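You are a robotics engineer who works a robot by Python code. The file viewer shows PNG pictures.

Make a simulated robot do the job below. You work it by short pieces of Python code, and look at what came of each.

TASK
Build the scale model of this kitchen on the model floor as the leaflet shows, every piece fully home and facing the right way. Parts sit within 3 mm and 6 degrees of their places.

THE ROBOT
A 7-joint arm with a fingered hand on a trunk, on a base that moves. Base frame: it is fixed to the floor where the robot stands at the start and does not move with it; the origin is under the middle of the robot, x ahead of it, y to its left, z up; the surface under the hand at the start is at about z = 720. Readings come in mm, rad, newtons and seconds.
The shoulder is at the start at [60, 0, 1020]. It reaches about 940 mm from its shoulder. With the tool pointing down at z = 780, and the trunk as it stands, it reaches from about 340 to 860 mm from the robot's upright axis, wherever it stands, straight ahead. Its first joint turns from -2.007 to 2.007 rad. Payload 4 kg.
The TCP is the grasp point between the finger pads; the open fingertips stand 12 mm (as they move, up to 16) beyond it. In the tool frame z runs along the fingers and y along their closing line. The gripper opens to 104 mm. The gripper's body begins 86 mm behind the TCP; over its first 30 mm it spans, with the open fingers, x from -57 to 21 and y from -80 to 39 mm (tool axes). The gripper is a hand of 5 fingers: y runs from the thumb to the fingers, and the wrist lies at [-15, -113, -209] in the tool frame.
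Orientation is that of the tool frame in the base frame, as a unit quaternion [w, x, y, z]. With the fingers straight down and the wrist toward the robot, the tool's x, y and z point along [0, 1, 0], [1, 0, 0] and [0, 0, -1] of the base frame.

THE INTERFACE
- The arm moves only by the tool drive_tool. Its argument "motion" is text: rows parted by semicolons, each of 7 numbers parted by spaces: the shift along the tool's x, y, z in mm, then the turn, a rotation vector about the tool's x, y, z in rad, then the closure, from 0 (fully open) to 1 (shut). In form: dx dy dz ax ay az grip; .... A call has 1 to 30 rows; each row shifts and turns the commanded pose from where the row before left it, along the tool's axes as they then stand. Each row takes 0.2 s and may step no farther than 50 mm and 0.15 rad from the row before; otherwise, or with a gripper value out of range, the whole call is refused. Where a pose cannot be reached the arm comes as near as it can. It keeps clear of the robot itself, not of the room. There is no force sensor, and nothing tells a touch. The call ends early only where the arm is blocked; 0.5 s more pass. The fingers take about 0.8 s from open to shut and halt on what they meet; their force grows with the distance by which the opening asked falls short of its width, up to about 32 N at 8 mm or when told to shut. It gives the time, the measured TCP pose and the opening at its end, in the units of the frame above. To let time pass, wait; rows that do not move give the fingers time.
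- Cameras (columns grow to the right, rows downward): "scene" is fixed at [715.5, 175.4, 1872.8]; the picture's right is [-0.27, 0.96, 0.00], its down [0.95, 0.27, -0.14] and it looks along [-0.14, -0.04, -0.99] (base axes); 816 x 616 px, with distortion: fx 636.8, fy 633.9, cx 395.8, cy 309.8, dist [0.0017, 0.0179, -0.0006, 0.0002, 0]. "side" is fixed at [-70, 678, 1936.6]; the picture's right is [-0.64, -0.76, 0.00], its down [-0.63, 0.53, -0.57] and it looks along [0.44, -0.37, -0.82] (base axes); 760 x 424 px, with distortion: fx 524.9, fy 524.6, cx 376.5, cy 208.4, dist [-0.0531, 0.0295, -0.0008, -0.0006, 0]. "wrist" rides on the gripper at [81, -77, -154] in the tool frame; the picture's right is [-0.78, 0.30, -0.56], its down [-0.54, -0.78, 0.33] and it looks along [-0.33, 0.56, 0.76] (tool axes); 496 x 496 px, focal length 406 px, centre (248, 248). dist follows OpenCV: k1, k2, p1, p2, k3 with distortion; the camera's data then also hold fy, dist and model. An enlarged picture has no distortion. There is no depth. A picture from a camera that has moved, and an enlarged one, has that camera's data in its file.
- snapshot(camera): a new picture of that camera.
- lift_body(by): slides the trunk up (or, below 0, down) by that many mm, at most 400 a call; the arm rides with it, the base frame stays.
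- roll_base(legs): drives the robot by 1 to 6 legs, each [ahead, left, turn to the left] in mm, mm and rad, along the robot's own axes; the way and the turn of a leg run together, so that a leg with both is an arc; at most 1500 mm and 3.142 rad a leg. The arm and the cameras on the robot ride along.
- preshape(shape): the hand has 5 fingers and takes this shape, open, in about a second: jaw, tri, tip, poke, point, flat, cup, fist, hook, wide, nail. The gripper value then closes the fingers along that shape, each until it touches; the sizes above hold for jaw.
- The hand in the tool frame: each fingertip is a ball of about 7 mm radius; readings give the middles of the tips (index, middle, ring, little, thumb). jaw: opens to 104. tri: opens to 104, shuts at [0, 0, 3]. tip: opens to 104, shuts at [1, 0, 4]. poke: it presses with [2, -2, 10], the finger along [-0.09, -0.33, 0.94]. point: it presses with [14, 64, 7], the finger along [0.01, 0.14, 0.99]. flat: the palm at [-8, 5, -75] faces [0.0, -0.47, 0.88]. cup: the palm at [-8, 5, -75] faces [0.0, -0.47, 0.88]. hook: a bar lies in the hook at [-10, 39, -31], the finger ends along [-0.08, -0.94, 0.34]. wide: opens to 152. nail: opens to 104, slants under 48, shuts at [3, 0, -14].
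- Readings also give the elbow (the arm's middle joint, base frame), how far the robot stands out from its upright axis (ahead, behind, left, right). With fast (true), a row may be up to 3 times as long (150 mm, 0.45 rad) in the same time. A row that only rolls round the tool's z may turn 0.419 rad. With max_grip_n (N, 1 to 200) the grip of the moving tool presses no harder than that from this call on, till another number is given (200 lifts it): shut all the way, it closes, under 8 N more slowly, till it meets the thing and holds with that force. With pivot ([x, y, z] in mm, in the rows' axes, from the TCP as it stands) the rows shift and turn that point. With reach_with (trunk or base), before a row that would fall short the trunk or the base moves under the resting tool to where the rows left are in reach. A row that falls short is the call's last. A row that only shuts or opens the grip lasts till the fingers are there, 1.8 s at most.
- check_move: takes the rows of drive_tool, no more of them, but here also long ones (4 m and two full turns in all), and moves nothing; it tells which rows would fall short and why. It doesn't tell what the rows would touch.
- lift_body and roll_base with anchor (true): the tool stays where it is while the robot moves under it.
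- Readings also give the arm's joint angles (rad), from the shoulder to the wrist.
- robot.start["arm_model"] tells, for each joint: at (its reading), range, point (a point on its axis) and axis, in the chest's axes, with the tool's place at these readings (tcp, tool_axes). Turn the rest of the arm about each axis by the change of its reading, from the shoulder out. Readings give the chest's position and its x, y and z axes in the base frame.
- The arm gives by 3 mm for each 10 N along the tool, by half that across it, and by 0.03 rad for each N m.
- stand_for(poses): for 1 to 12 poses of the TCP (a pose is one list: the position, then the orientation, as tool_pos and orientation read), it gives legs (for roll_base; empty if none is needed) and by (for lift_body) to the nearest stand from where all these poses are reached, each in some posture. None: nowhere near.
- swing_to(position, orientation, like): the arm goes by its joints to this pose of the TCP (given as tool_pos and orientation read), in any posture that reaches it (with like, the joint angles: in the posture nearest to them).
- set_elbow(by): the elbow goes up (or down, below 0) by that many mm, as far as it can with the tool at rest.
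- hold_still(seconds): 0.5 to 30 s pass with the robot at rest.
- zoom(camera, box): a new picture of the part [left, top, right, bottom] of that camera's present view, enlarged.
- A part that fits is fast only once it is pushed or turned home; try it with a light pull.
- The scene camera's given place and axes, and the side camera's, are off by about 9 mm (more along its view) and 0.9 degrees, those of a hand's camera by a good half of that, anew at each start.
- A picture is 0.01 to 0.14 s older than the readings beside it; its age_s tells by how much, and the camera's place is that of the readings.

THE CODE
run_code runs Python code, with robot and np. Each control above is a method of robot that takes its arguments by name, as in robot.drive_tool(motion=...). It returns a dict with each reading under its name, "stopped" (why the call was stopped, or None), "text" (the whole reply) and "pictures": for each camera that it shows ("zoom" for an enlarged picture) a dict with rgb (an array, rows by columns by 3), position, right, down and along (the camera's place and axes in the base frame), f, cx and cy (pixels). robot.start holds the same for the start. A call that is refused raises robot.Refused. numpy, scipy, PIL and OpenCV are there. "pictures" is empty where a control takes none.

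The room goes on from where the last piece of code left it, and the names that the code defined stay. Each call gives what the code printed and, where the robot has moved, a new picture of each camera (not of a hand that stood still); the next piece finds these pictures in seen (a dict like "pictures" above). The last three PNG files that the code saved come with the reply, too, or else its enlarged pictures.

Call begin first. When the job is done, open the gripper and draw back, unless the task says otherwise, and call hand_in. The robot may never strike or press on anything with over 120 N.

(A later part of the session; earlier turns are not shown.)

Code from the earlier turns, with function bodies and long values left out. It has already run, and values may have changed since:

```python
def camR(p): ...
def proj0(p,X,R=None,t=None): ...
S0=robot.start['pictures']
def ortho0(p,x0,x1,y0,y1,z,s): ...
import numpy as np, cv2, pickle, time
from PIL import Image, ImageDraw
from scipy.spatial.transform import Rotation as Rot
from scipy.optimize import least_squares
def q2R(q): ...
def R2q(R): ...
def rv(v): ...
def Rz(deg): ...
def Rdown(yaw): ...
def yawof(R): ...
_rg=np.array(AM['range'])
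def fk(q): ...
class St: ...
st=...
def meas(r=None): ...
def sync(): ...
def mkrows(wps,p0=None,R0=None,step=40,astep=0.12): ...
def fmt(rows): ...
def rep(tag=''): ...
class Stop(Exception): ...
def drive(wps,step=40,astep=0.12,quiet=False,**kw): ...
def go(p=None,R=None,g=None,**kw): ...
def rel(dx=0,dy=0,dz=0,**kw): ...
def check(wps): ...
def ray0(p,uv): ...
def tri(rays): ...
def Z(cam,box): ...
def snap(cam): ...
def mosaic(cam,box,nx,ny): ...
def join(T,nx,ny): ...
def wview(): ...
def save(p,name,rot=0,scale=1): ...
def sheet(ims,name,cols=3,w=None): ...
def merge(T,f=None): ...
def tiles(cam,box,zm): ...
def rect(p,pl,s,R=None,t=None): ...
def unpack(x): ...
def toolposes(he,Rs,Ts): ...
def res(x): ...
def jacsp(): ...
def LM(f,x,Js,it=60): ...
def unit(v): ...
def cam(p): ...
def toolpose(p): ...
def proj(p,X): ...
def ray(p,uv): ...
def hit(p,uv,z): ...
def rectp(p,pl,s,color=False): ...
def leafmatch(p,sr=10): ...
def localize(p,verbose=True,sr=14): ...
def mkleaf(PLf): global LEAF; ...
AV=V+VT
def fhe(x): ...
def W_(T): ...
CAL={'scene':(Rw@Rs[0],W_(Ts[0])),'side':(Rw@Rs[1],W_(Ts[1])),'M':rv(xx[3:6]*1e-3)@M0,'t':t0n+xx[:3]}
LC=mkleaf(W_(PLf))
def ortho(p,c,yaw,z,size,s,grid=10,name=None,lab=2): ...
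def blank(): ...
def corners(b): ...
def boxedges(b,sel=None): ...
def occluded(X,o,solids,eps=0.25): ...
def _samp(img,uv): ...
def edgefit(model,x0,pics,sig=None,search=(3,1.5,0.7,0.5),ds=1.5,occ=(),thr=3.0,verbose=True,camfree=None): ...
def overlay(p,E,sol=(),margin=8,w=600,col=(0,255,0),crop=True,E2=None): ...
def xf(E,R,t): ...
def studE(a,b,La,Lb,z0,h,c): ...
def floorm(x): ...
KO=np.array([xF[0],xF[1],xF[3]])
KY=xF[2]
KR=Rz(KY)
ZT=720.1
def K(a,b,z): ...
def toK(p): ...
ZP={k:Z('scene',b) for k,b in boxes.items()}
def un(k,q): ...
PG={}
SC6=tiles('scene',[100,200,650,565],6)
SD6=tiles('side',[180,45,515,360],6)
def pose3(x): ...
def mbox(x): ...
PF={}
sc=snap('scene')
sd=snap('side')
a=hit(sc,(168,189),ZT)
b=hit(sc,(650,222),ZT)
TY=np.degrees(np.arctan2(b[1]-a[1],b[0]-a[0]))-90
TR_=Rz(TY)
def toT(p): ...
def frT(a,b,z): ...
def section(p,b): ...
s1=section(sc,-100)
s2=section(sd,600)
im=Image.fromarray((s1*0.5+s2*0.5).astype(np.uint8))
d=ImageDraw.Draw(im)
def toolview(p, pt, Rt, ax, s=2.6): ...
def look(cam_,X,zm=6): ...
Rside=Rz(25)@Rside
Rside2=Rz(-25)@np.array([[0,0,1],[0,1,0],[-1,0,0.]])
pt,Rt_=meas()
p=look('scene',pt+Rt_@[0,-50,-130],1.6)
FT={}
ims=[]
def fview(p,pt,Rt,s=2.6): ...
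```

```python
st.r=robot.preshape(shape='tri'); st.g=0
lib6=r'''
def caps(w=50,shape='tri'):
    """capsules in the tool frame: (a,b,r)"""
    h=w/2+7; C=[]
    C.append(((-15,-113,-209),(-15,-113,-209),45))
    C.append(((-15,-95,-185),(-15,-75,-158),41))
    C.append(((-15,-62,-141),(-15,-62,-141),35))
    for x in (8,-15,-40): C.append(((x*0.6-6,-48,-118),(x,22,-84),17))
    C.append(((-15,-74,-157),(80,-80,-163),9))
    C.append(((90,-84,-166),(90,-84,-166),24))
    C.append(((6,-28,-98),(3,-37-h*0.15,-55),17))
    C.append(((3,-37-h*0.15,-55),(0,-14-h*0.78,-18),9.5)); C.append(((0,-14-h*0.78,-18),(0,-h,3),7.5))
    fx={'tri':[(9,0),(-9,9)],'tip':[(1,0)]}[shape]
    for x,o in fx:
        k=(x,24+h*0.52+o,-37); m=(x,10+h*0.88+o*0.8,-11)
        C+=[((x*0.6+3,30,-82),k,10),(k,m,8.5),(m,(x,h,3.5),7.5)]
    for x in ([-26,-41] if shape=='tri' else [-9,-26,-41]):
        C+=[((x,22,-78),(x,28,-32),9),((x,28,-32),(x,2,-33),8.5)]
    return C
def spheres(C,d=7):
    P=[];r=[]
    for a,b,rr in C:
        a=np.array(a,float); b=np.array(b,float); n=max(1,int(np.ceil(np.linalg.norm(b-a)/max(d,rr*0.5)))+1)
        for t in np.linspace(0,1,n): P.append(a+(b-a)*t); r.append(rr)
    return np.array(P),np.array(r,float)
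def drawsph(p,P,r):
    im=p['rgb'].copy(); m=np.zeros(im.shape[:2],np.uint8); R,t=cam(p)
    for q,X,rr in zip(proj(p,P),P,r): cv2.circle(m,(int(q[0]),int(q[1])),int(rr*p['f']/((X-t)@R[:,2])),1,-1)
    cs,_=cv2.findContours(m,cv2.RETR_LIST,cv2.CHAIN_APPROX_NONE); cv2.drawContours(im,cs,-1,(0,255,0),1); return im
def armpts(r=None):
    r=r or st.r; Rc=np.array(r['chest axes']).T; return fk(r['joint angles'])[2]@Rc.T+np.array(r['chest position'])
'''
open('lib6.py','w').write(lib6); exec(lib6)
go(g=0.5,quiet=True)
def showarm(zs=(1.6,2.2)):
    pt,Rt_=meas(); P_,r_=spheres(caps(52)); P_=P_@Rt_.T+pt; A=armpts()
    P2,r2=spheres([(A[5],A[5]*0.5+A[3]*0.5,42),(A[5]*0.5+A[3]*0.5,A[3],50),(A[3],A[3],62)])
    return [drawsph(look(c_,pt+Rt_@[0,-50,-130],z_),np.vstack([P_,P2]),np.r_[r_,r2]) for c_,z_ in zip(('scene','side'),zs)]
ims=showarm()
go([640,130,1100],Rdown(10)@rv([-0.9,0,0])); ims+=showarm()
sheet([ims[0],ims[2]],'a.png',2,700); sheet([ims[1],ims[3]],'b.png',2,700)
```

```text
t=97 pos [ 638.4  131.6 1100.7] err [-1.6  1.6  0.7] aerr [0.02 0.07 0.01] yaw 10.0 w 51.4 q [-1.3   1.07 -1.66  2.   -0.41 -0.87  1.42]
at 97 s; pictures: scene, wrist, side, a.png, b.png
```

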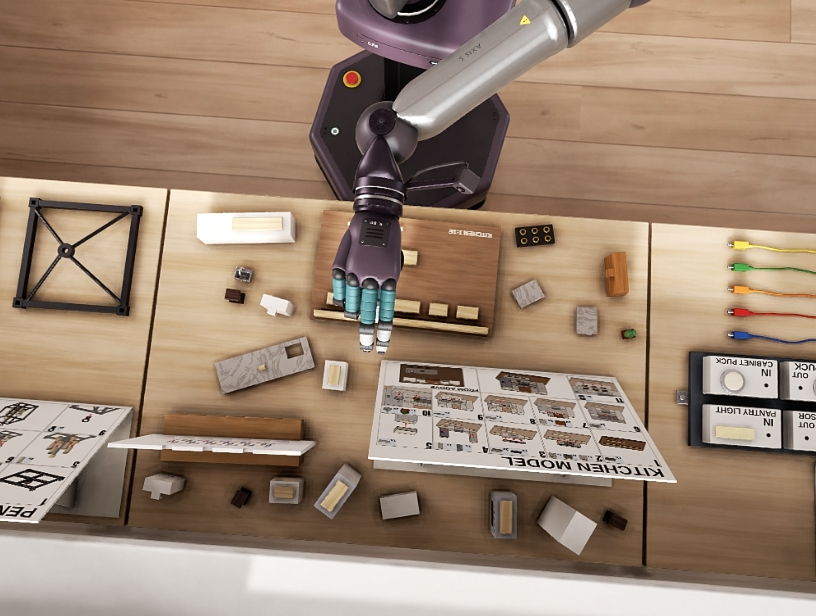

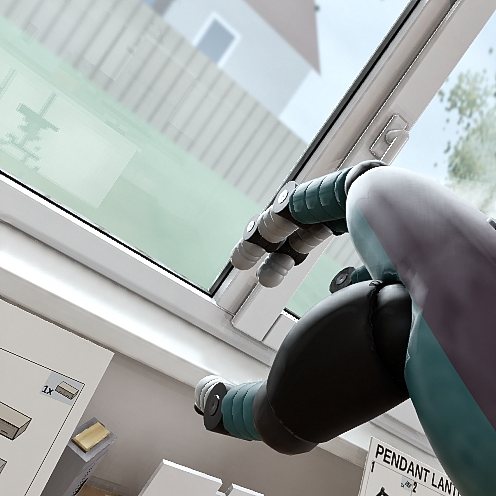

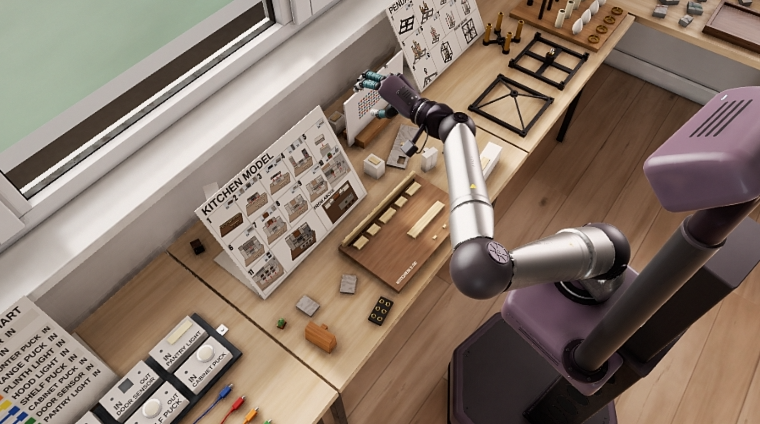

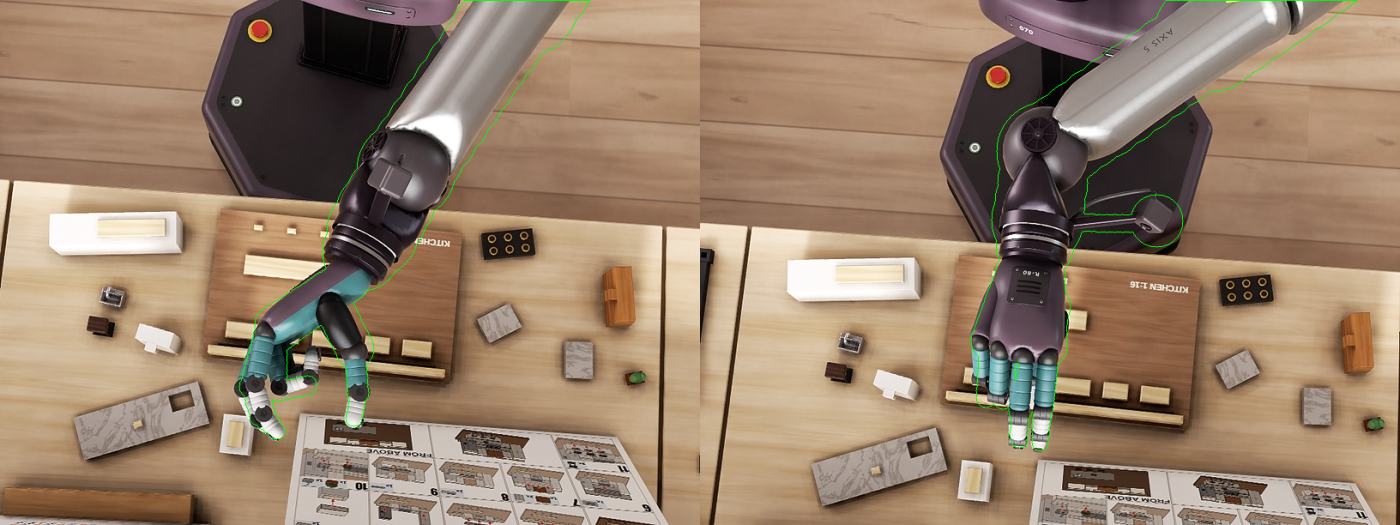

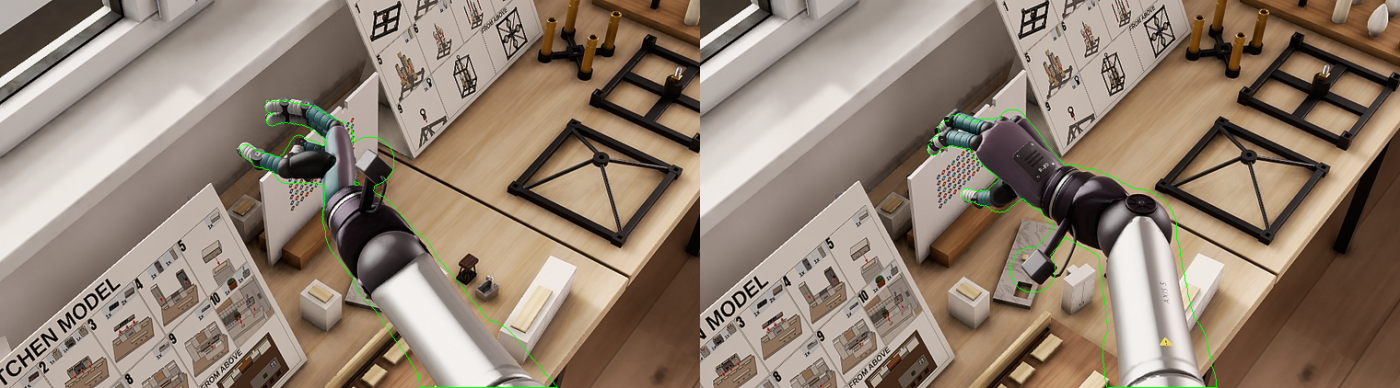

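```python
print('column',hit(sc,(381,106),200),hit(sc,(455,122),200),'octagon',[hit(sc,q,200)[:2] for q in [(310,135),(510,120),(480,210),(330,70)]])
print('chest front',[hit(sc,q,z)[:2] for q,z in [((480,73),800),((345,38),800)]])
print('struts',toT(hit(ZP['F'],un('F',(535,760)),ZT+3)),toT(hit(ZP['E'],un('E',(62,585)),ZT+3)))
def mwall(x):
    R,t=pose3(x); R=R@rv([0,np.radians(x[6]),0]); t=t+[0,0,x[7]]; b=[-x[3]/2,x[3]/2,-x[4]/2,x[4]/2,0,x[5]]
    return xf(boxedges(b,'nobot'),R,t),[(R,t,b)]
a=tri([ray(sc,(315,443)),ray(sd,(343.5,103.5))])[0]; b=tri([ray(sc,(108,445)),ray(sd,(401,51))])[0]; print(toT(a),toT(b))
im1=rectp(SD6,(frT(813,-95,930),-TR_[:,1],np.array([0,0,-1.]),330,220),3.6,True)[0]
im2=rectp(AV[13],(frT(813,-95,930),-TR_[:,1],np.array([0,0,-1.]),330,220),3.6,True)[0]
im=Image.fromarray((im1*0.5+im2*0.5).astype(np.uint8)); d=ImageDraw.Draw(im,'RGBA')
for k in range(-420,-95,20): x=(-95-k)*3.6; d.line([(x,0),(x,800)],fill=(0,200,200,90)); d.text((x+2,2),str(k),fill=(255,0,0))
for z in range(720,930,20): y=(930-z)*3.6; d.line([(0,y),(1200,y)],fill=(0,200,200,90)); d.text((2,y),str(z),fill=(255,0,0))
im.save('a.png')
E,sol=mbox(PF['cabA'])
sheet([overlay(AV[13],E[:1],w=400,margin=50),overlay(AV[9],E[:1],w=400,margin=50),overlay(AV[10],mbox(PF['fridge'])[0][:1],w=400,margin=70)],'b.png')
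```

```text
column [-52.16 -97.19 200.  ] [-64.89 113.26 200.  ] octagon [array([  84.92, -261.29]), array([-113.43,  257.93]), array([159.5 , 247.18]), array([-114.46, -265.4 ])]
chest front [array([111.52, 154.83]), array([115.08, -98.46])]
struts [847.79 325.3  723.1 ] [848.13  71.75 723.1 ]
[807.01 -93.69 935.88] [ 836.66 -406.28  900.97]
at 97 s; pictures: a.png, b.png
```

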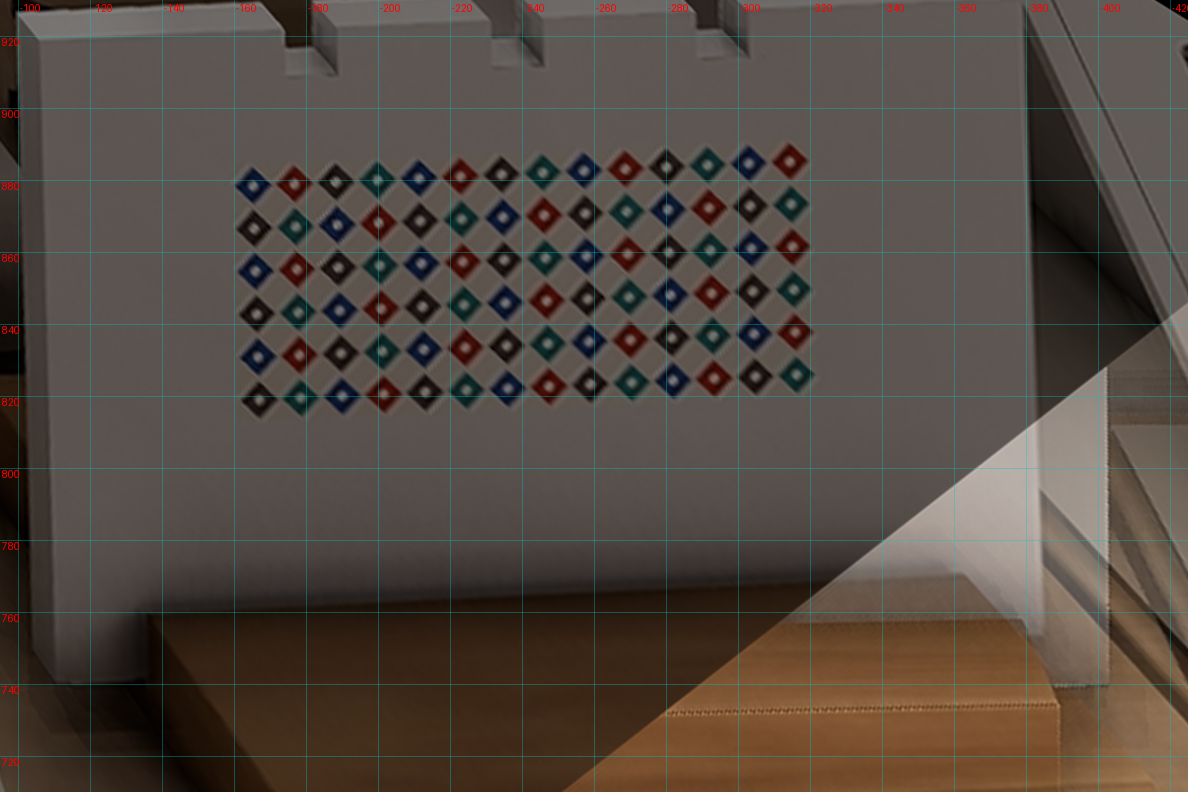

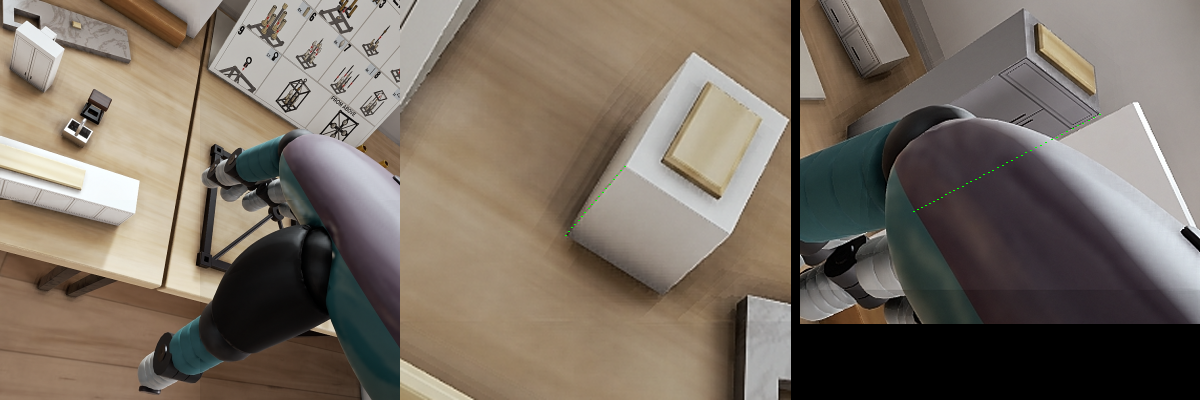

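```python
p=ZP['E']; b=hit(p,un('E',(822,758)),ZT); X,_=tri([ray(p,un('E',(930,686))),(b,np.array([0,0,1.]))]); print(toT(b),X[2]-ZT)
h=X[2]-ZT; b2=hit(sc,(108.5,445),ZT+h); print(toT(b2))
yw=np.degrees(np.arctan2(b[1]-b2[1],b[0]-b2[0]))-90; c=(b+b2)/2+Rz(yw)@[3,0,0]
x0=[c[0],c[1],yw,6,np.linalg.norm((b-b2)[:2]),h,0,0]; print(x0)
rack=[(TR_,np.zeros(3),[785,862,-372,-130,700,748])]
xw=edgefit(mwall,x0,[SC6,SD6,AV[0],AV[9],AV[12]],sig=[5,5,3,1,5,8,2,0.01],search=(5,3,1.5,0.7,0.5),occ=rack,ds=4)
print(toT([xw[0],xw[1],0]),xw[2]-TY)
sheet([overlay(SD6,*mwall(xw),w=700),overlay(AV[12],*mwall(xw),w=700)],'a.png')
sheet([overlay(AV[12],mbox(PF['cabA'])[0][:12],w=400,margin=10),overlay(SC6,*mwall(xw),w=1000)],'b.png',1)
```

```text
[ 820.36 -118.69  720.1 ] 185.92502980532447
[ 834.85 -404.85  906.03]
[np.float64(867.33308264959), np.float64(-77.94176050149993), np.float64(15.245872037813811), 6, np.float64(286.52799241615895), np.float64(185.92502980532447), 0, 0]
fit [863.64 -79.64  14.09   5.83 290.22 183.6    1.4   -0.  ] sd [0.1  0.06 0.02 0.05 0.14 0.04 0.03 0.01] inl sc:115/207 si:188/206 wr:154/177 wr:135/155 wr:82/98
[ 826.63 -262.48    0.  ] 1.7388412484817213
at 97 s; pictures: a.png, b.png
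```

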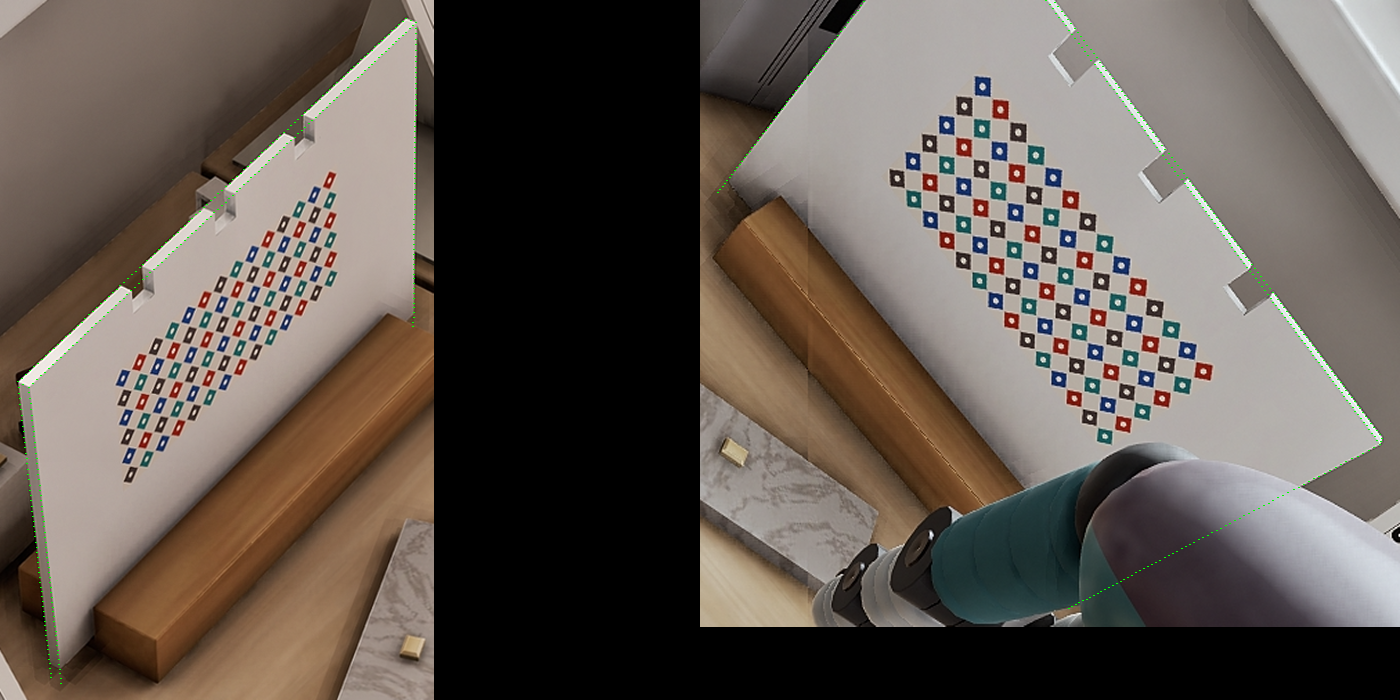

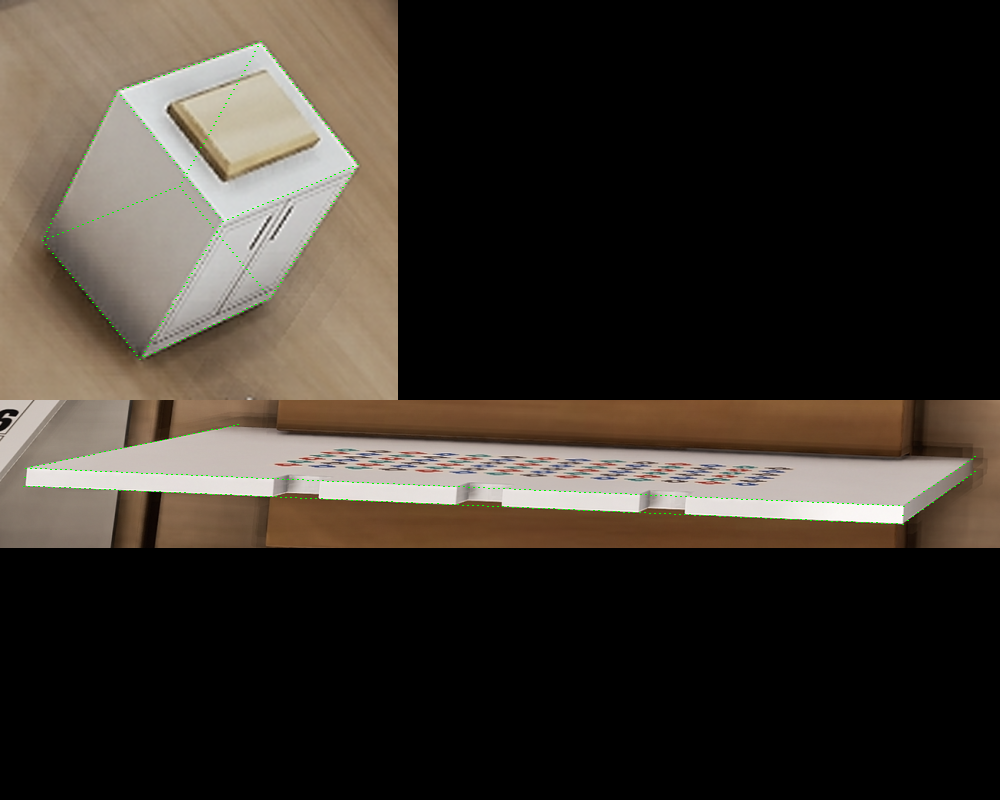

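```python
lib7=r'''
def sbox(da,db,h,z0=0,a=0,b=0): return [a-da/2,a+da/2,b-db/2,b+db/2,z0,z0+h]
def bdist(P,R,t,b):
    x=(P-t)@R; lo=np.array(b[0::2]); hi=np.array(b[1::2]); q=np.maximum(lo-x,x-hi)
    return np.linalg.norm(np.maximum(q,0),axis=1)+np.minimum(q.max(1),0)
def solids(skip=(),env=True):
    out=[]
    if env:
        for n,L in ENV.items():
            if n not in skip: out+=[(n,)+tuple(s) for s in L]
    for n,(R,t) in POSE.items():
        if n not in skip: out+=[(n,R,t,b) for b in GEO[n]]
    return out
def occs(skip=()): return [s[1:] for s in solids(tuple(skip)+('table','room','sill','frame'))]
_SC={}
def hsph(w,shape):
    k=(round(w),shape)
    if k not in _SC: _SC[k]=spheres(caps(w,shape))
    return _SC[k]
def elbow_up(sh,wr,sw=0):
    d=wr-sh; L=np.linalg.norm(d)
    if L>698: return None
    u=d/L; v=unit(np.array([0,0,1.])-u[2]*u); v=rv(u*sw)@v
    return sh+d/2+v*np.sqrt(350**2-L*L/4)
def partsph(n,r=3):
    P=[]
    for b in GEO[n]:
        bb=[b[0]+min(r,(b[1]-b[0])/2),b[1]-min(r,(b[1]-b[0])/2),b[2]+r,b[3]-r,b[4]+min(r,(b[5]-b[4])/2),b[5]-min(r,(b[5]-b[4])/2)]
        for a,c in boxedges(bb): P+=list(a+(c-a)*np.linspace(0,1,max(2,int(np.linalg.norm(c-a)/8)+1))[:,None])
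    return np.array(P),np.full(len(P),float(r))
def clear(p,R,w=50,shape='tri',skip=(),sh=None,held=None,top=3,sw=0,elb=None,sol=None):
    P,r=hsph(w,shape); P=P@R.T+p; tag=['hand']*len(P)
    if sh is not None or elb is not None:
        wr=p+R@np.array([-15,-113,-209.]); e=elb if elb is not None else elbow_up(np.array(sh,float),wr,sw)
        if e is None: return [(-100-(np.linalg.norm(wr-sh)-698),'reach')]
        t=np.linspace(0,1,16); P=np.vstack([P,wr+(e-wr)*t[:,None]]); r=np.r_[r,41+10*t]; tag+=['arm']*16
    if held:
        n,Rh,th=held; Q,rq=partsph(n); P=np.vstack([P,(Q@Rh.T+th)@R.T+p]); r=np.r_[r,rq]; tag+=['held']*len(Q); skip=tuple(skip)+(n,)
    out={}
    for n,R_,t_,b in (sol or solids(skip)):
        d=bdist(P,R_,t_,b)-r; i=d.argmin()
        if n not in out or d[i]<out[n][0]: out[n]=(round(float(d[i]),1),n+'/'+tag[i])
    return sorted(out.values())[:top]
def shoulder(r=None):
    r=r or st.r; return np.array(r['chest position'])+np.array(r['chest axes']).T@[59.2,0,0.2]
def pathclear(wps,w=None,skip=(),sh='now',held='now',shape=None,verbose=True,p0=None,R0=None):
    p=st.p if p0 is None else p0; R=st.R if R0 is None else R0; worst={}
    sh=shoulder() if isinstance(sh,str) else sh; held=st.held if isinstance(held,str) else held; shape=shape or st.r['shape']
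    for wp in wps:
        p1,R1=np.array(wp[0],float),wp[1]; a=Rot.from_matrix(R.T@R1).as_rotvec(); n=int(max(np.linalg.norm(p1-p)/8,np.linalg.norm(a)/0.04))+1
        ww=w or (st.r['gripper_width'] if held else 104*(1-wp[2]))
        for t in np.linspace(0,1,n+1)[1:]:
            for d,nm in clear(p+(p1-p)*t,R@rv(a*t),ww,shape,skip,sh,held):
                worst[nm]=min(worst.get(nm,1e9),d)
        p,R=p1,R1
    out=sorted((d,n) for n,d in worst.items())[:4]
    if verbose: print('clear',out)
    return out
def safe(wps,minc=6,skip=(),**kw):
    c=pathclear(wps,skip=skip)
    if c[0][0]<minc: raise Stop('too near: %s'%c)
    return drive(wps,**kw)
def ik(p,R,sh,head,sw=0):
    """joint sets for a tool pose; sh shoulder, head heading in deg"""
    Rc=Rz(head); pc=(p-sh)@Rc+[59.2,0,0.2]; Rl=Rc.T@R; wr=p+R@np.array([-15,-113,-209.]); e=elbow_up(np.array(sh,float),wr,sw)
    if e is None: return []
    ec=(e-sh)@Rc+[59.2,0,0.2]; out=[]
    az=-np.arctan2(pc[1],pc[0]-59)
    for s5,s6,s7 in [(0,.7,0),(1.5,.7,-2),(-1.5,.7,2),(2.5,.7,-1.5),(-2.5,.7,1.5),(0,-.7,0),(-2,-.7,1.5),(2,-.7,-1.5),(0,.7,2.5),(0,.7,-2.5)]:
        def f(q):
            a,b,c=fk(q); return np.r_[a-pc,200*Rot.from_matrix(b@Rl.T).as_rotvec(),0.3*(c[3]-ec)]
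        o=least_squares(f,np.clip([az,0.8,0,1.4,s5,s6,s7],_rg[:,0]+.01,_rg[:,1]-.01),bounds=(_rg[:,0],_rg[:,1]),max_nfev=40)
        if o.cost<5 and not any(abs(o.x-q).max()<0.1 for q in out): out.append(o.x)
    return out
def margin(q): return float(np.minimum(q-_rg[:,0],_rg[:,1]-q).min())
def dump(): pickle.dump((POSE,GEO,ENV,CAL,KO,KY),open('world.pkl','wb'))
'''
open('lib7.py','w').write(lib7); exec(lib7)
st.held=None
z3=np.zeros(3); I3=np.eye(3)
Rl=TR_@rv([0,np.arctan2(818-666,986-724),0])
def slab(a0,z0,a1,z1,b0,b1,th):
    R=TR_@rv([0,np.arctan2(a1-a0,z1-z0),0]); return (R,frT(a0,0,z0),[0,th,b0,b1,0,np.hypot(a1-a0,z1-z0)])
ENV={'table':[(TR_,z3,[373,990,-1400,1400,690,ZT])],'room':[(TR_,z3,[992,1200,-1400,1400,0,945])],'sill':[(TR_,z3,[962,1200,-1400,1400,910,952])],'frame':[(TR_,z3,[1080,1200,-1400,1400,900,2000])],
 'leaflet':[slab(665,722,818,987,-13,409,5),(TR_,z3,[666,862,-13,409,720,725])],
 'strut':[slab(843,722,770,895,b-6,b+6,10) for b in (72,325)],
 'leaf2':[slab(800,722,955,987,-880,-455,5)],
 'rack':[(Rz(14.09),np.array([xw[0],xw[1],ZT]),[-38,38,-117,117,0,30])],
 'floor':[(KR,KO,[-164.6,39.7,-170,160,-18,0]),(KR,KO,[24,34,-162,153,0,24])]}
GEO={'cabA':[sbox(36,49,51.6),sbox(20,33,4,51.6)],'range':[sbox(36,69,51.6),sbox(20,53,4,51.6)],'fridge':[sbox(36,64,134.3),sbox(20,48,4,134.3)],'pantry':[sbox(36,54,154.5)],'ofc':[sbox(36,64,20)],
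 'ct1':[sbox(36,49,8.8)],'cook':[sbox(36,69,9)],'island':[sbox(43,166.8,51.6),sbox(23,90,4,51.6,0,24.3)],'itop':[sbox(58,171,8.6)],
 'up1':[sbox(19.8,46,66.7),[9.9,21,-7,7,58,67]],'hood':[sbox(26,71,50),[11,24,-7,7,42,51]],'wall':[sbox(5.9,290,177.6)],'stool1':[sbox(20,26.5,42)],'sink':[sbox(21.5,29.4,13),sbox(10,4,34,0,-4)],'plant':[sbox(16,24,26)]}
for a,b in (('cabB','cabA'),('ct2','ct1'),('up2','up1'),('stool2','stool1'),('stool3','stool1')): GEO[a]=GEO[b]
FL={'cabA':180,'cabB':180,'range':180,'pantry':180,'itop':180}
POSE={n:(Rz(PF.get(n,PG[n])[2]+FL.get(n,0)),np.r_[PF.get(n,PG[n])[:2],ZT]) for n in PG}
Rw_=Rz(xw[2])@rv([0,np.radians(1.4),0]); POSE['wall']=(Rw_,np.array([xw[0],xw[1],ZT])+Rw_@[0,0,6]); dump()
R,t=POSE['cabA']; gp=t+[0,0,51.6-12+3.5]
print(clear(gp,Rdown(100.6),60,'tri',sh=shoulder()))
print(ik(gp,Rdown(100.6),shoulder(),0)); print(ik(K(0,-60,43),Rdown(KY),shoulder(),0))
blank()
```

```text
[(11.5, 'cabA/hand'), (15.9, 'leaflet/hand'), (26.5, 'itop/hand')]
[array([ 0.07,  1.43, -0.  ,  0.43,  0.63,  1.49, -1.95]), array([ 0.07,  1.43, -0.  ,  0.43, -2.52, -1.49,  1.2 ])]
[array([-0.12,  0.68,  0.  ,  1.94, -0.29, -0.13,  0.24]), array([-0.12,  0.68,  0.  ,  1.94,  2.85,  0.13, -2.9 ])]
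at 97 s; pictures: none, as the robot has not moved
```

```python
lib8=r'''
def base():
    b=st.r['robot x, y, heading']; return np.array([b[0],b[1],0.]),np.degrees(b[2])
def baseT():
    p,h=base(); return toT(p)[:2],h-TY
def after(r):
    st.r=r; sync()
    if r['stopped']: print(r['text']); raise Stop(r['stopped'])
def rollto(a,b,head=0,**kw):
    p,h=base(); dh=head+TY-h; legs=[]
    if abs(dh)>0.7: legs.append([0,0,float(np.radians(dh))]); h+=dh
    d=(frT(a,b,0)-p)@Rz(h)
    if np.linalg.norm(d)>3: legs.append([float(d[0]),float(d[1]),0])
    if legs: after(robot.roll_base(legs=legs,**kw))
    print('base',baseT(),'tcpT',toT(st.p),'yawT %.1f'%(yawof(st.R)-TY))
def trunk(z,**kw):
    by=z-st.r['chest position'][2]
    while abs(by)>2:
        b=float(np.clip(by,-400,400)); after(robot.lift_body(by=b,**kw)); by-=b
    print('chest',st.r['chest position'],'tcp',st.p)
def shape(s):
    st.r=robot.preshape(shape=s); st.g=0.0
def W(w): return float(np.clip(1-w/103.5,0,1))
def servo(p,R=None,n=2,tol=0.7,step=20,quiet=False):
    p=np.array(p,float); R=st.R if R is None else R
    for i in range(n):
        pm,Rm=meas()
        if np.linalg.norm(pm-p)<tol and np.linalg.norm(Rot.from_matrix(R@Rm.T).as_rotvec())<0.004: break
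        go(st.p+p-pm,R@Rm.T@st.R,step=step,quiet=True)
    pm,Rm=meas()
    if not quiet: print('servo err',pm-p,np.degrees(Rot.from_matrix(Rm@R.T).as_rotvec()))
'''
open('lib8.py','w').write(lib8); exec(lib8)
go([470,0,1000],0,g=W(70))
rollto(100,-60); print(st.r['text'])
```

```text
t=99 pos [467.7  -0.2 999.4] err [-2.3 -0.2 -0.6] aerr [0.   0.16 0.  ] yaw 0.0 w 69.0 q [-1.32  0.77 -1.87  2.09 -1.85 -0.99  2.11] 
base (array([101.39, -63.86]), np.float64(-0.20119225783488304)) tcpT [569.13 -62.35 997.6 ] yawT -0.0
time: 101.8
tool_pos: [569.3, 60.8, 997.6]
orientation: [0.0, 0.627, 0.779, -0.001]
gripper_width: 69.0
shape: tri
fingertips: [[9.5, 41.7, 5.0], [-9.0, 41.6, 3.7], [-24.9, -7.3, -56.1], [-36.9, -8.8, -61.9], [0.3, -43.1, 2.5]]
joint angles: [-1.321, 0.766, -1.869, 2.094, -1.847, -0.988, 2.108]
elbow: [176.1, 214.8, 1270.8]
trunk travel left (down, up): [-600.0, 390.0]
robot x, y, heading: [112.7, -40.7, 0.212]
stands out: [541.0, 276.0, 319.0, 276.0]
chest position: [111.4, -38.7, 1019.2]
chest axes: [[0.9771, 0.2126, -0.0011], [-0.2126, 0.9771, -0.0012], [0.0008, 0.0014, 1.0]]
at 102 s; pictures: scene, wrist, side
```

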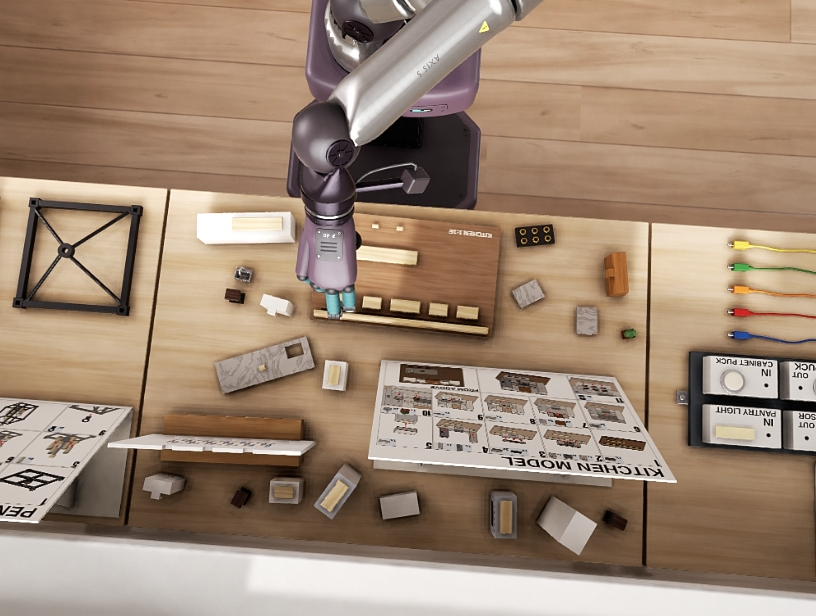

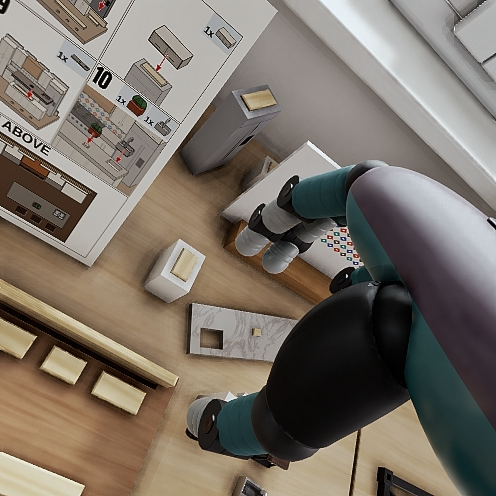

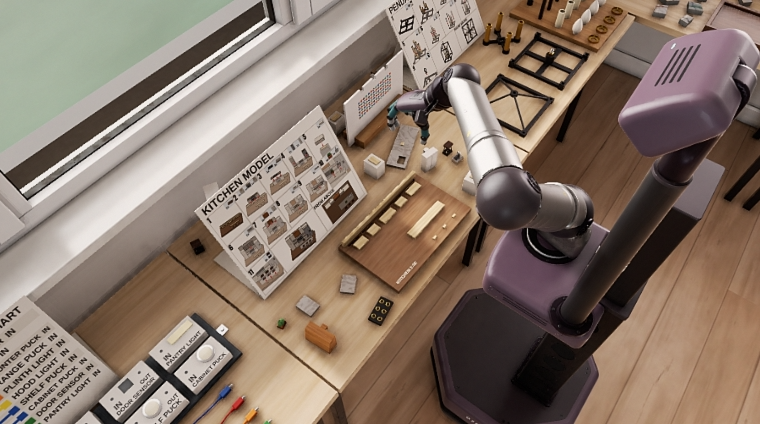

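```python
v=Z('wrist',[0,0,248,248]); localize(v); print(toolpose(v)[0]-meas()[0])
R,t=POSE['cabA']; Rg=Rdown(100.6); gp=t+[0,0,51.6-10+3.5]
g=W(60)
safe([([640,40,930],Rdown(60),g),(gp+[0,0,110],Rg,g),(gp+[0,0,35],Rg,g)])
servo(gp+[0,0,35],Rg); print(st.r['elbow']); blank()
```

```text
loc n 61 med 0.05 [-0.39 -0.73 -0.06  0.38 -0.7  -0.29]
[ 0.03 -0.34  0.64]
clear [(20.1, 'leaflet/hand'), (23.9, 'cabA/hand'), (62.2, 'itop/hand'), (71.4, 'wall/hand')]
 t=106 pos [705.5  61.5 803.3] err [0.13 0.12 3.1 ] aerr [ 0.11  0.01 -0.05] yaw 100.6 w 59.1 q [-0.2   1.14 -0.85  1.24 -1.79 -1.56  0.78] 
servo err [1.53 0.32 0.6 ] [ 0.12 -0.1  -0.05]
[460.2, 100.5, 1161.9]
at 108 s; pictures: scene, wrist, side
```

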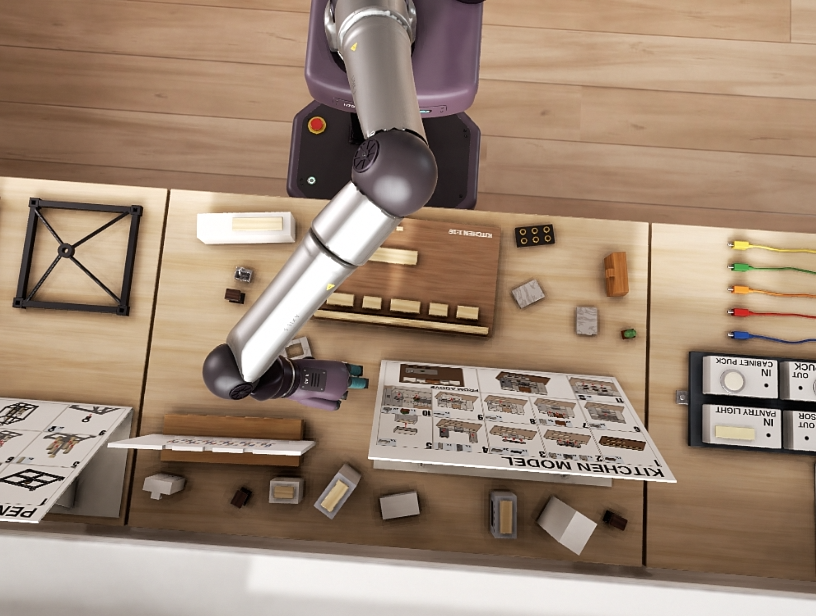

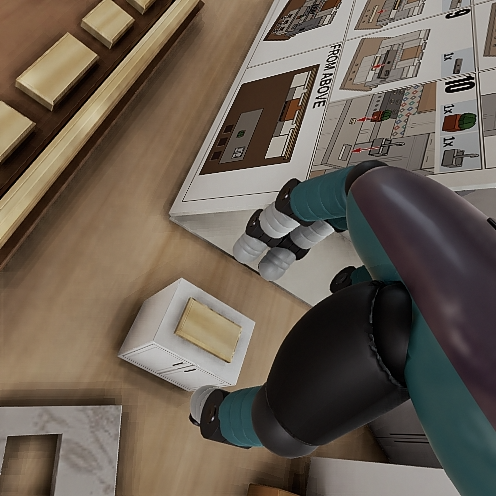

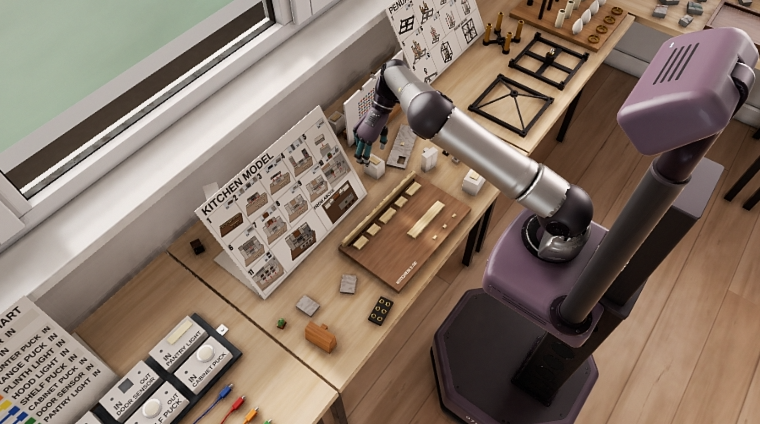

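```python
def tp():
    v=Z('wrist',[170,0,418,248]); localize(v,False); return toolpose(v)
p0,R0=tp(); c0=st.p.copy(); print(p0-st.p,p0-meas()[0])
for d in [(0.5,0,0),(0.5,0,0),(-1,0,0),(0,1,0),(0,-0.5,0),(0,0,1),(0,0,-1),(0,0,0),(0,0,10),(0,0,-10),(0,0,-3)]:
    rel(*d,quiet=True); p1,R1=tp(); print(st.p-c0,'true',p1-p0,np.degrees(Rot.from_matrix(R1@R0.T).as_rotvec()),'read',meas()[0]-p1)
st.r=robot.hold_still(seconds=1); p1,R1=tp(); print(p1-p0)
blank()
```

```text
[ 1.51 -1.27  1.94] [-0.27 -0.72 -0.26]
[0.5 0.  0. ] true [-0.46  0.5  -0.15] [-0.   -0.01 -0.01] read [0.23 0.72 0.21]
[1. 0. 0.] true [-0.56  0.76 -0.46] [ 0.01 -0.01 -0.  ] read [-0.47  1.06  0.72]
[0. 0. 0.] true [-1.76  0.85 -1.19] [ 0.01 -0.01 -0.01] read [-0.87  0.27  0.36]
[0. 1. 0.] true [-2.16  2.24 -0.66] [ 0. -0.  0.] read [-1.18  1.08 -0.08]
[0.  0.5 0. ] true [-0.94  1.43 -1.24] [ 0.   -0.02 -0.01] read [-0.69  0.29  0.21]
[0.  0.5 1. ] true [-1.77  1.22 -1.17] [ 0.03 -0.   -0.02] read [-0.06  1.5  -0.17]
[0.  0.5 0. ] true [-1.03  1.01 -1.6 ] [-0.   -0.02  0.  ] read [-1.5   0.41  0.66]
[0.  0.5 0. ] true [-0.98  0.97 -1.69] [ 0.01 -0.01 -0.01] read [-1.46  0.45  0.65]
[ 0.   0.5 10. ] true [-2.45  1.19  7.92] [ 0.02  0.   -0.02] read [-0.18 -0.07 -0.06]
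[0.  0.5 0. ] true [-1.87  1.2  -0.8 ] [ 0.01 -0.   -0.01] read [-0.06  0.32  0.36]
[ 0.   0.5 -3. ] true [-1.8   0.79 -3.54] [ 0.02 -0.01 -0.01] read [0.57 0.73 1.  ]
[-2.02  1.2  -4.2 ]
at 115 s; pictures: scene, wrist, side
```

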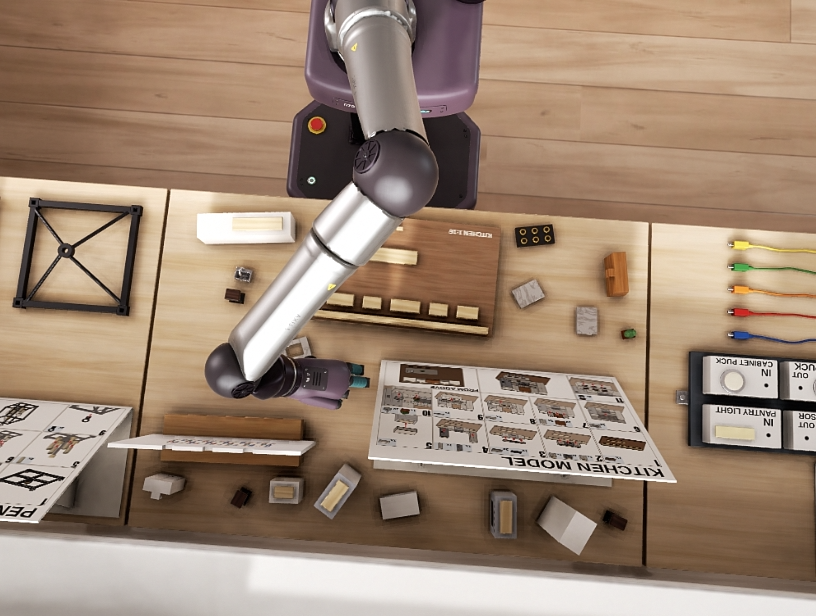

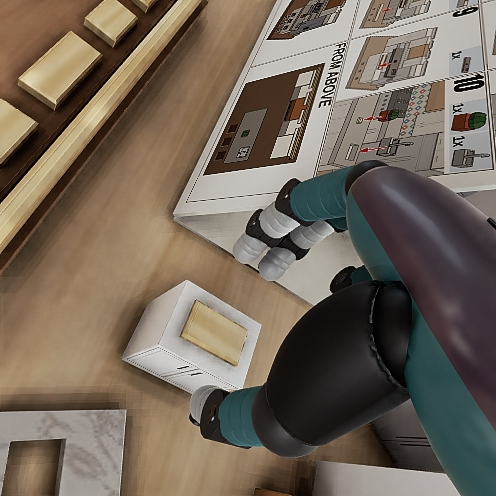

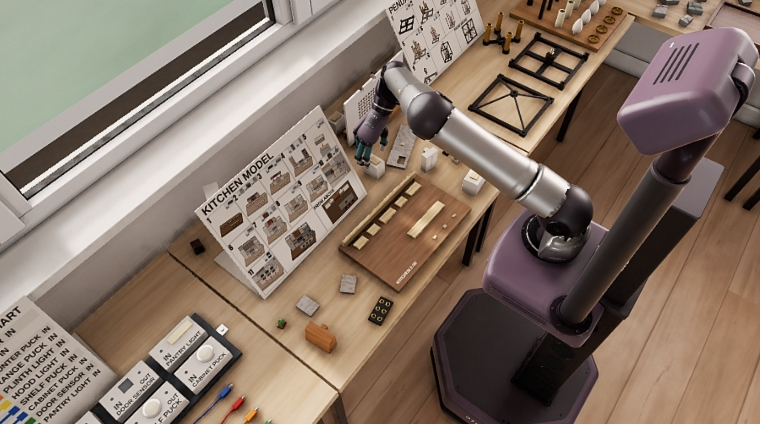

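```python
lib9=r'''
st.n=3
def sync():
    st.p,st.R=meas(); st.n=1
def learn():
    pm,Rm=meas(); st.n=min(st.n+1,8)
    st.p=st.p+(pm-st.p)/st.n; st.R=rv(Rot.from_matrix(Rm@st.R.T).as_rotvec()/st.n)@st.R
def free(wps,minc=6,skip=(),**kw):
    r=safe(wps,minc,skip,**kw); learn(); return r
def handmask(p,extra=1.5):
    r=p['r'] if p['cam']=='wrist' else st.r
    if p['cam']=='wrist': pt,Rt_=toolpose(p)
    else: pt,Rt_=meas(r)
    ft=np.array(r['fingertips']); shp=r['shape'] if r['shape'] in('tri','tip') else 'tri'
    w=ft[0,1]-ft[4,1]-14; C=caps(w,shp); P,rr=spheres(C); P=P.copy()
    P[:,1]+=(ft[0,1]+ft[4,1])/2*np.clip((P[:,2]+80)/80,0,1)
    if p['cam']=='wrist': k=(P[:,2]>-125); P=P[k]; rr=rr[k]
    P=P@Rt_.T+pt
    if p['cam']!='wrist':
        A=armpts(r); P2,r2=spheres([(A[5],A[3],46),(A[3],A[1],58)]); P=np.vstack([P,P2]); rr=np.r_[rr,r2]
    m=np.ones(p['rgb'].shape[:2],np.uint8); R,t=cam(p)
    for q,X,a in zip(proj(p,P),P,rr):
        d=(X-t)@R[:,2]
        if d>a+5 and abs(q).max()<2e4: cv2.circle(m,(int(q[0]),int(q[1])),int((a+extra)*p['f']/d*(1+0.25*((np.linalg.norm(X-t)/d)**2-1))),0,-1)
    p['mask']=m; return p
def look(cam_,X,zm=6):
    W_,H={'scene':(816,616),'side':(760,424),'wrist':(496,496)}[cam_]
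    p=dict(S0[cam_]); p['cam']=cam_
    if cam_=='wrist':
        pt,Rt_=meas(); p['Rt']=(Rt_@CAL['M'],pt+Rt_@CAL['t'])
    u,v=proj(p,X)[0]; w,h=W_/zm,H/zm; u=np.clip(u-w/2,0,W_-w); v=np.clip(v-h/2,0,H-h)
    return handmask(Z(cam_,[u,v,u+w,v+h]))
def pedges(n):
    if n in EDG: return EDG[n]
    return np.array(boxedges(GEO[n][0]))
EDG={}
def pmodel(n,R0,t0,dof=6):
    E=pedges(n); c=np.array([0,0,GEO[n][0][5]/2])
    def pose(x):
        dR=rv(np.radians(x[3:6])); R=dR@R0; return R,t0+R0@c-R@c+x[:3]
    def m(x):
        R,t=pose(x); return xf(E,R,t),[(R,t,b) for b in GEO[n]]
    return m,pose
def fitpart(n,pics,R0,t0,sig=(3,3,3,4,4,4),search=(2.5,1.5,0.8,0.5),verbose=True,skip=()):
    m,pose=pmodel(n,R0,t0); x=edgefit(m,np.zeros(6),pics,sig=sig,search=search,occ=occs((n,)+tuple(skip)),verbose=verbose)
    return pose(x)
def pover(n,R,t,p,w=450,margin=10,tgt=None):
    E2=None if tgt is None else xf(pedges(n),*tgt)
    return overlay(p,xf(pedges(n),R,t),[(R,t,b) for b in GEO[n]],w=w,margin=margin,E2=E2)
def eul(R): return np.degrees(Rot.from_matrix(R).as_rotvec())
def grab(n,force=20):
    go(g=1.0,max_grip_n=force,quiet=True)
    pt,Rt_=meas(); R,t=POSE[n]; st.held=(n,Rt_.T@R,Rt_.T@(t-pt)); print('grip w',st.r['gripper_width'],np.array(st.r['fingertips'])[[0,1,4]].tolist())
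def heldpose(pt=None,Rt_=None):
    if pt is None: pt,Rt_=meas()
    n,Rh,th=st.held; return Rt_@Rh,pt+Rt_@th
def inhand(cams=('wrist','side','scene'),zw=2,show=True,search=(2.5,1.5,0.8,0.5),sig=(3,3,3,4,4,4),tgt=None,loc=None,zs=6):
    """fit the held part; the wrist camera's own position error is fitted too"""
    n=st.held[0]; R0,t0=heldpose(); c=t0+R0@[0,0,GEO[n][0][5]/2]
    pics=[look(k,c,zw if k=='wrist' else zs) for k in cams]; wp=pics[0]
    if loc: loc(wp)
    pt,Rt_=toolpose(wp); R0,t0=heldpose(pt,Rt_)
    R,t=fitpart(n,[wp],R0,t0,sig=sig,search=search)
    old=st.held; st.held=(n,Rt_.T@R,Rt_.T@(t-pt)); POSE[n]=(R,t)
    print('in hand: shift',st.held[2]-old[2],'turn',eul(st.held[1]@old[1].T))
    if len(pics)>1:
        R2,t2=fitpart(n,pics[1:],R,t,sig=(1.5,1.5,1.5,.3,.3,.3),search=(2,1,0.6)); print('fixed cams - wrist (K axes)',(t2-t)@KR); inhand.fix=(R2,t2)
    if show: sheet([pover(n,R,t,p,tgt=tgt) for p in pics],'a.png')
    inhand.pics=pics
    return R,t
'''
open('lib9.py','w').write(lib9); exec(lib9)
st.p=st.p+[0,-0.5,0.8]; st.n=6
go(gp,Rg,step=15); grab('cabA',20)
rel(dz=40,step=15); R,t=inhand()
```

```text
t=116 pos [704.2  63.2 765.7] err [-1.17  1.82  0.5 ] aerr [ 0.11  0.01 -0.05] yaw 100.6 w 59.1 q [-0.18  1.2  -0.82  1.23 -1.76 -1.52  0.74] 
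grip w 30.0 [[7.7, 21.3, 4.1], [-9.1, 20.4, 3.8], [-0.1, -24.1, 3.7]]
 t=119 pos [704.2  61.9 804.5] err [-1.17  0.52 -0.7 ] aerr [ 0.12 -0.1  -0.05] yaw 100.6 w 29.0 q [-0.2   1.13 -0.84  1.25 -1.8  -1.56  0.78] 
fit [-1.07 -0.66  1.76  0.59  0.92 -0.24] sd [0.1  0.18 0.41 0.12 0.08 0.14] inl wr:130/160
in hand: shift [ 1.53 -0.11 -1.76] turn [-0.75  0.8   0.24]
fit [ 0.42  0.94 -0.48 -0.53 -0.   -0.35] sd [0.7  0.59 1.09 0.19 0.18 0.16] inl si:151/175
fixed cams - wrist (K axes) [ 0.54  0.62 -0.48]
at 119 s; pictures: scene, wrist, side, a.png
```

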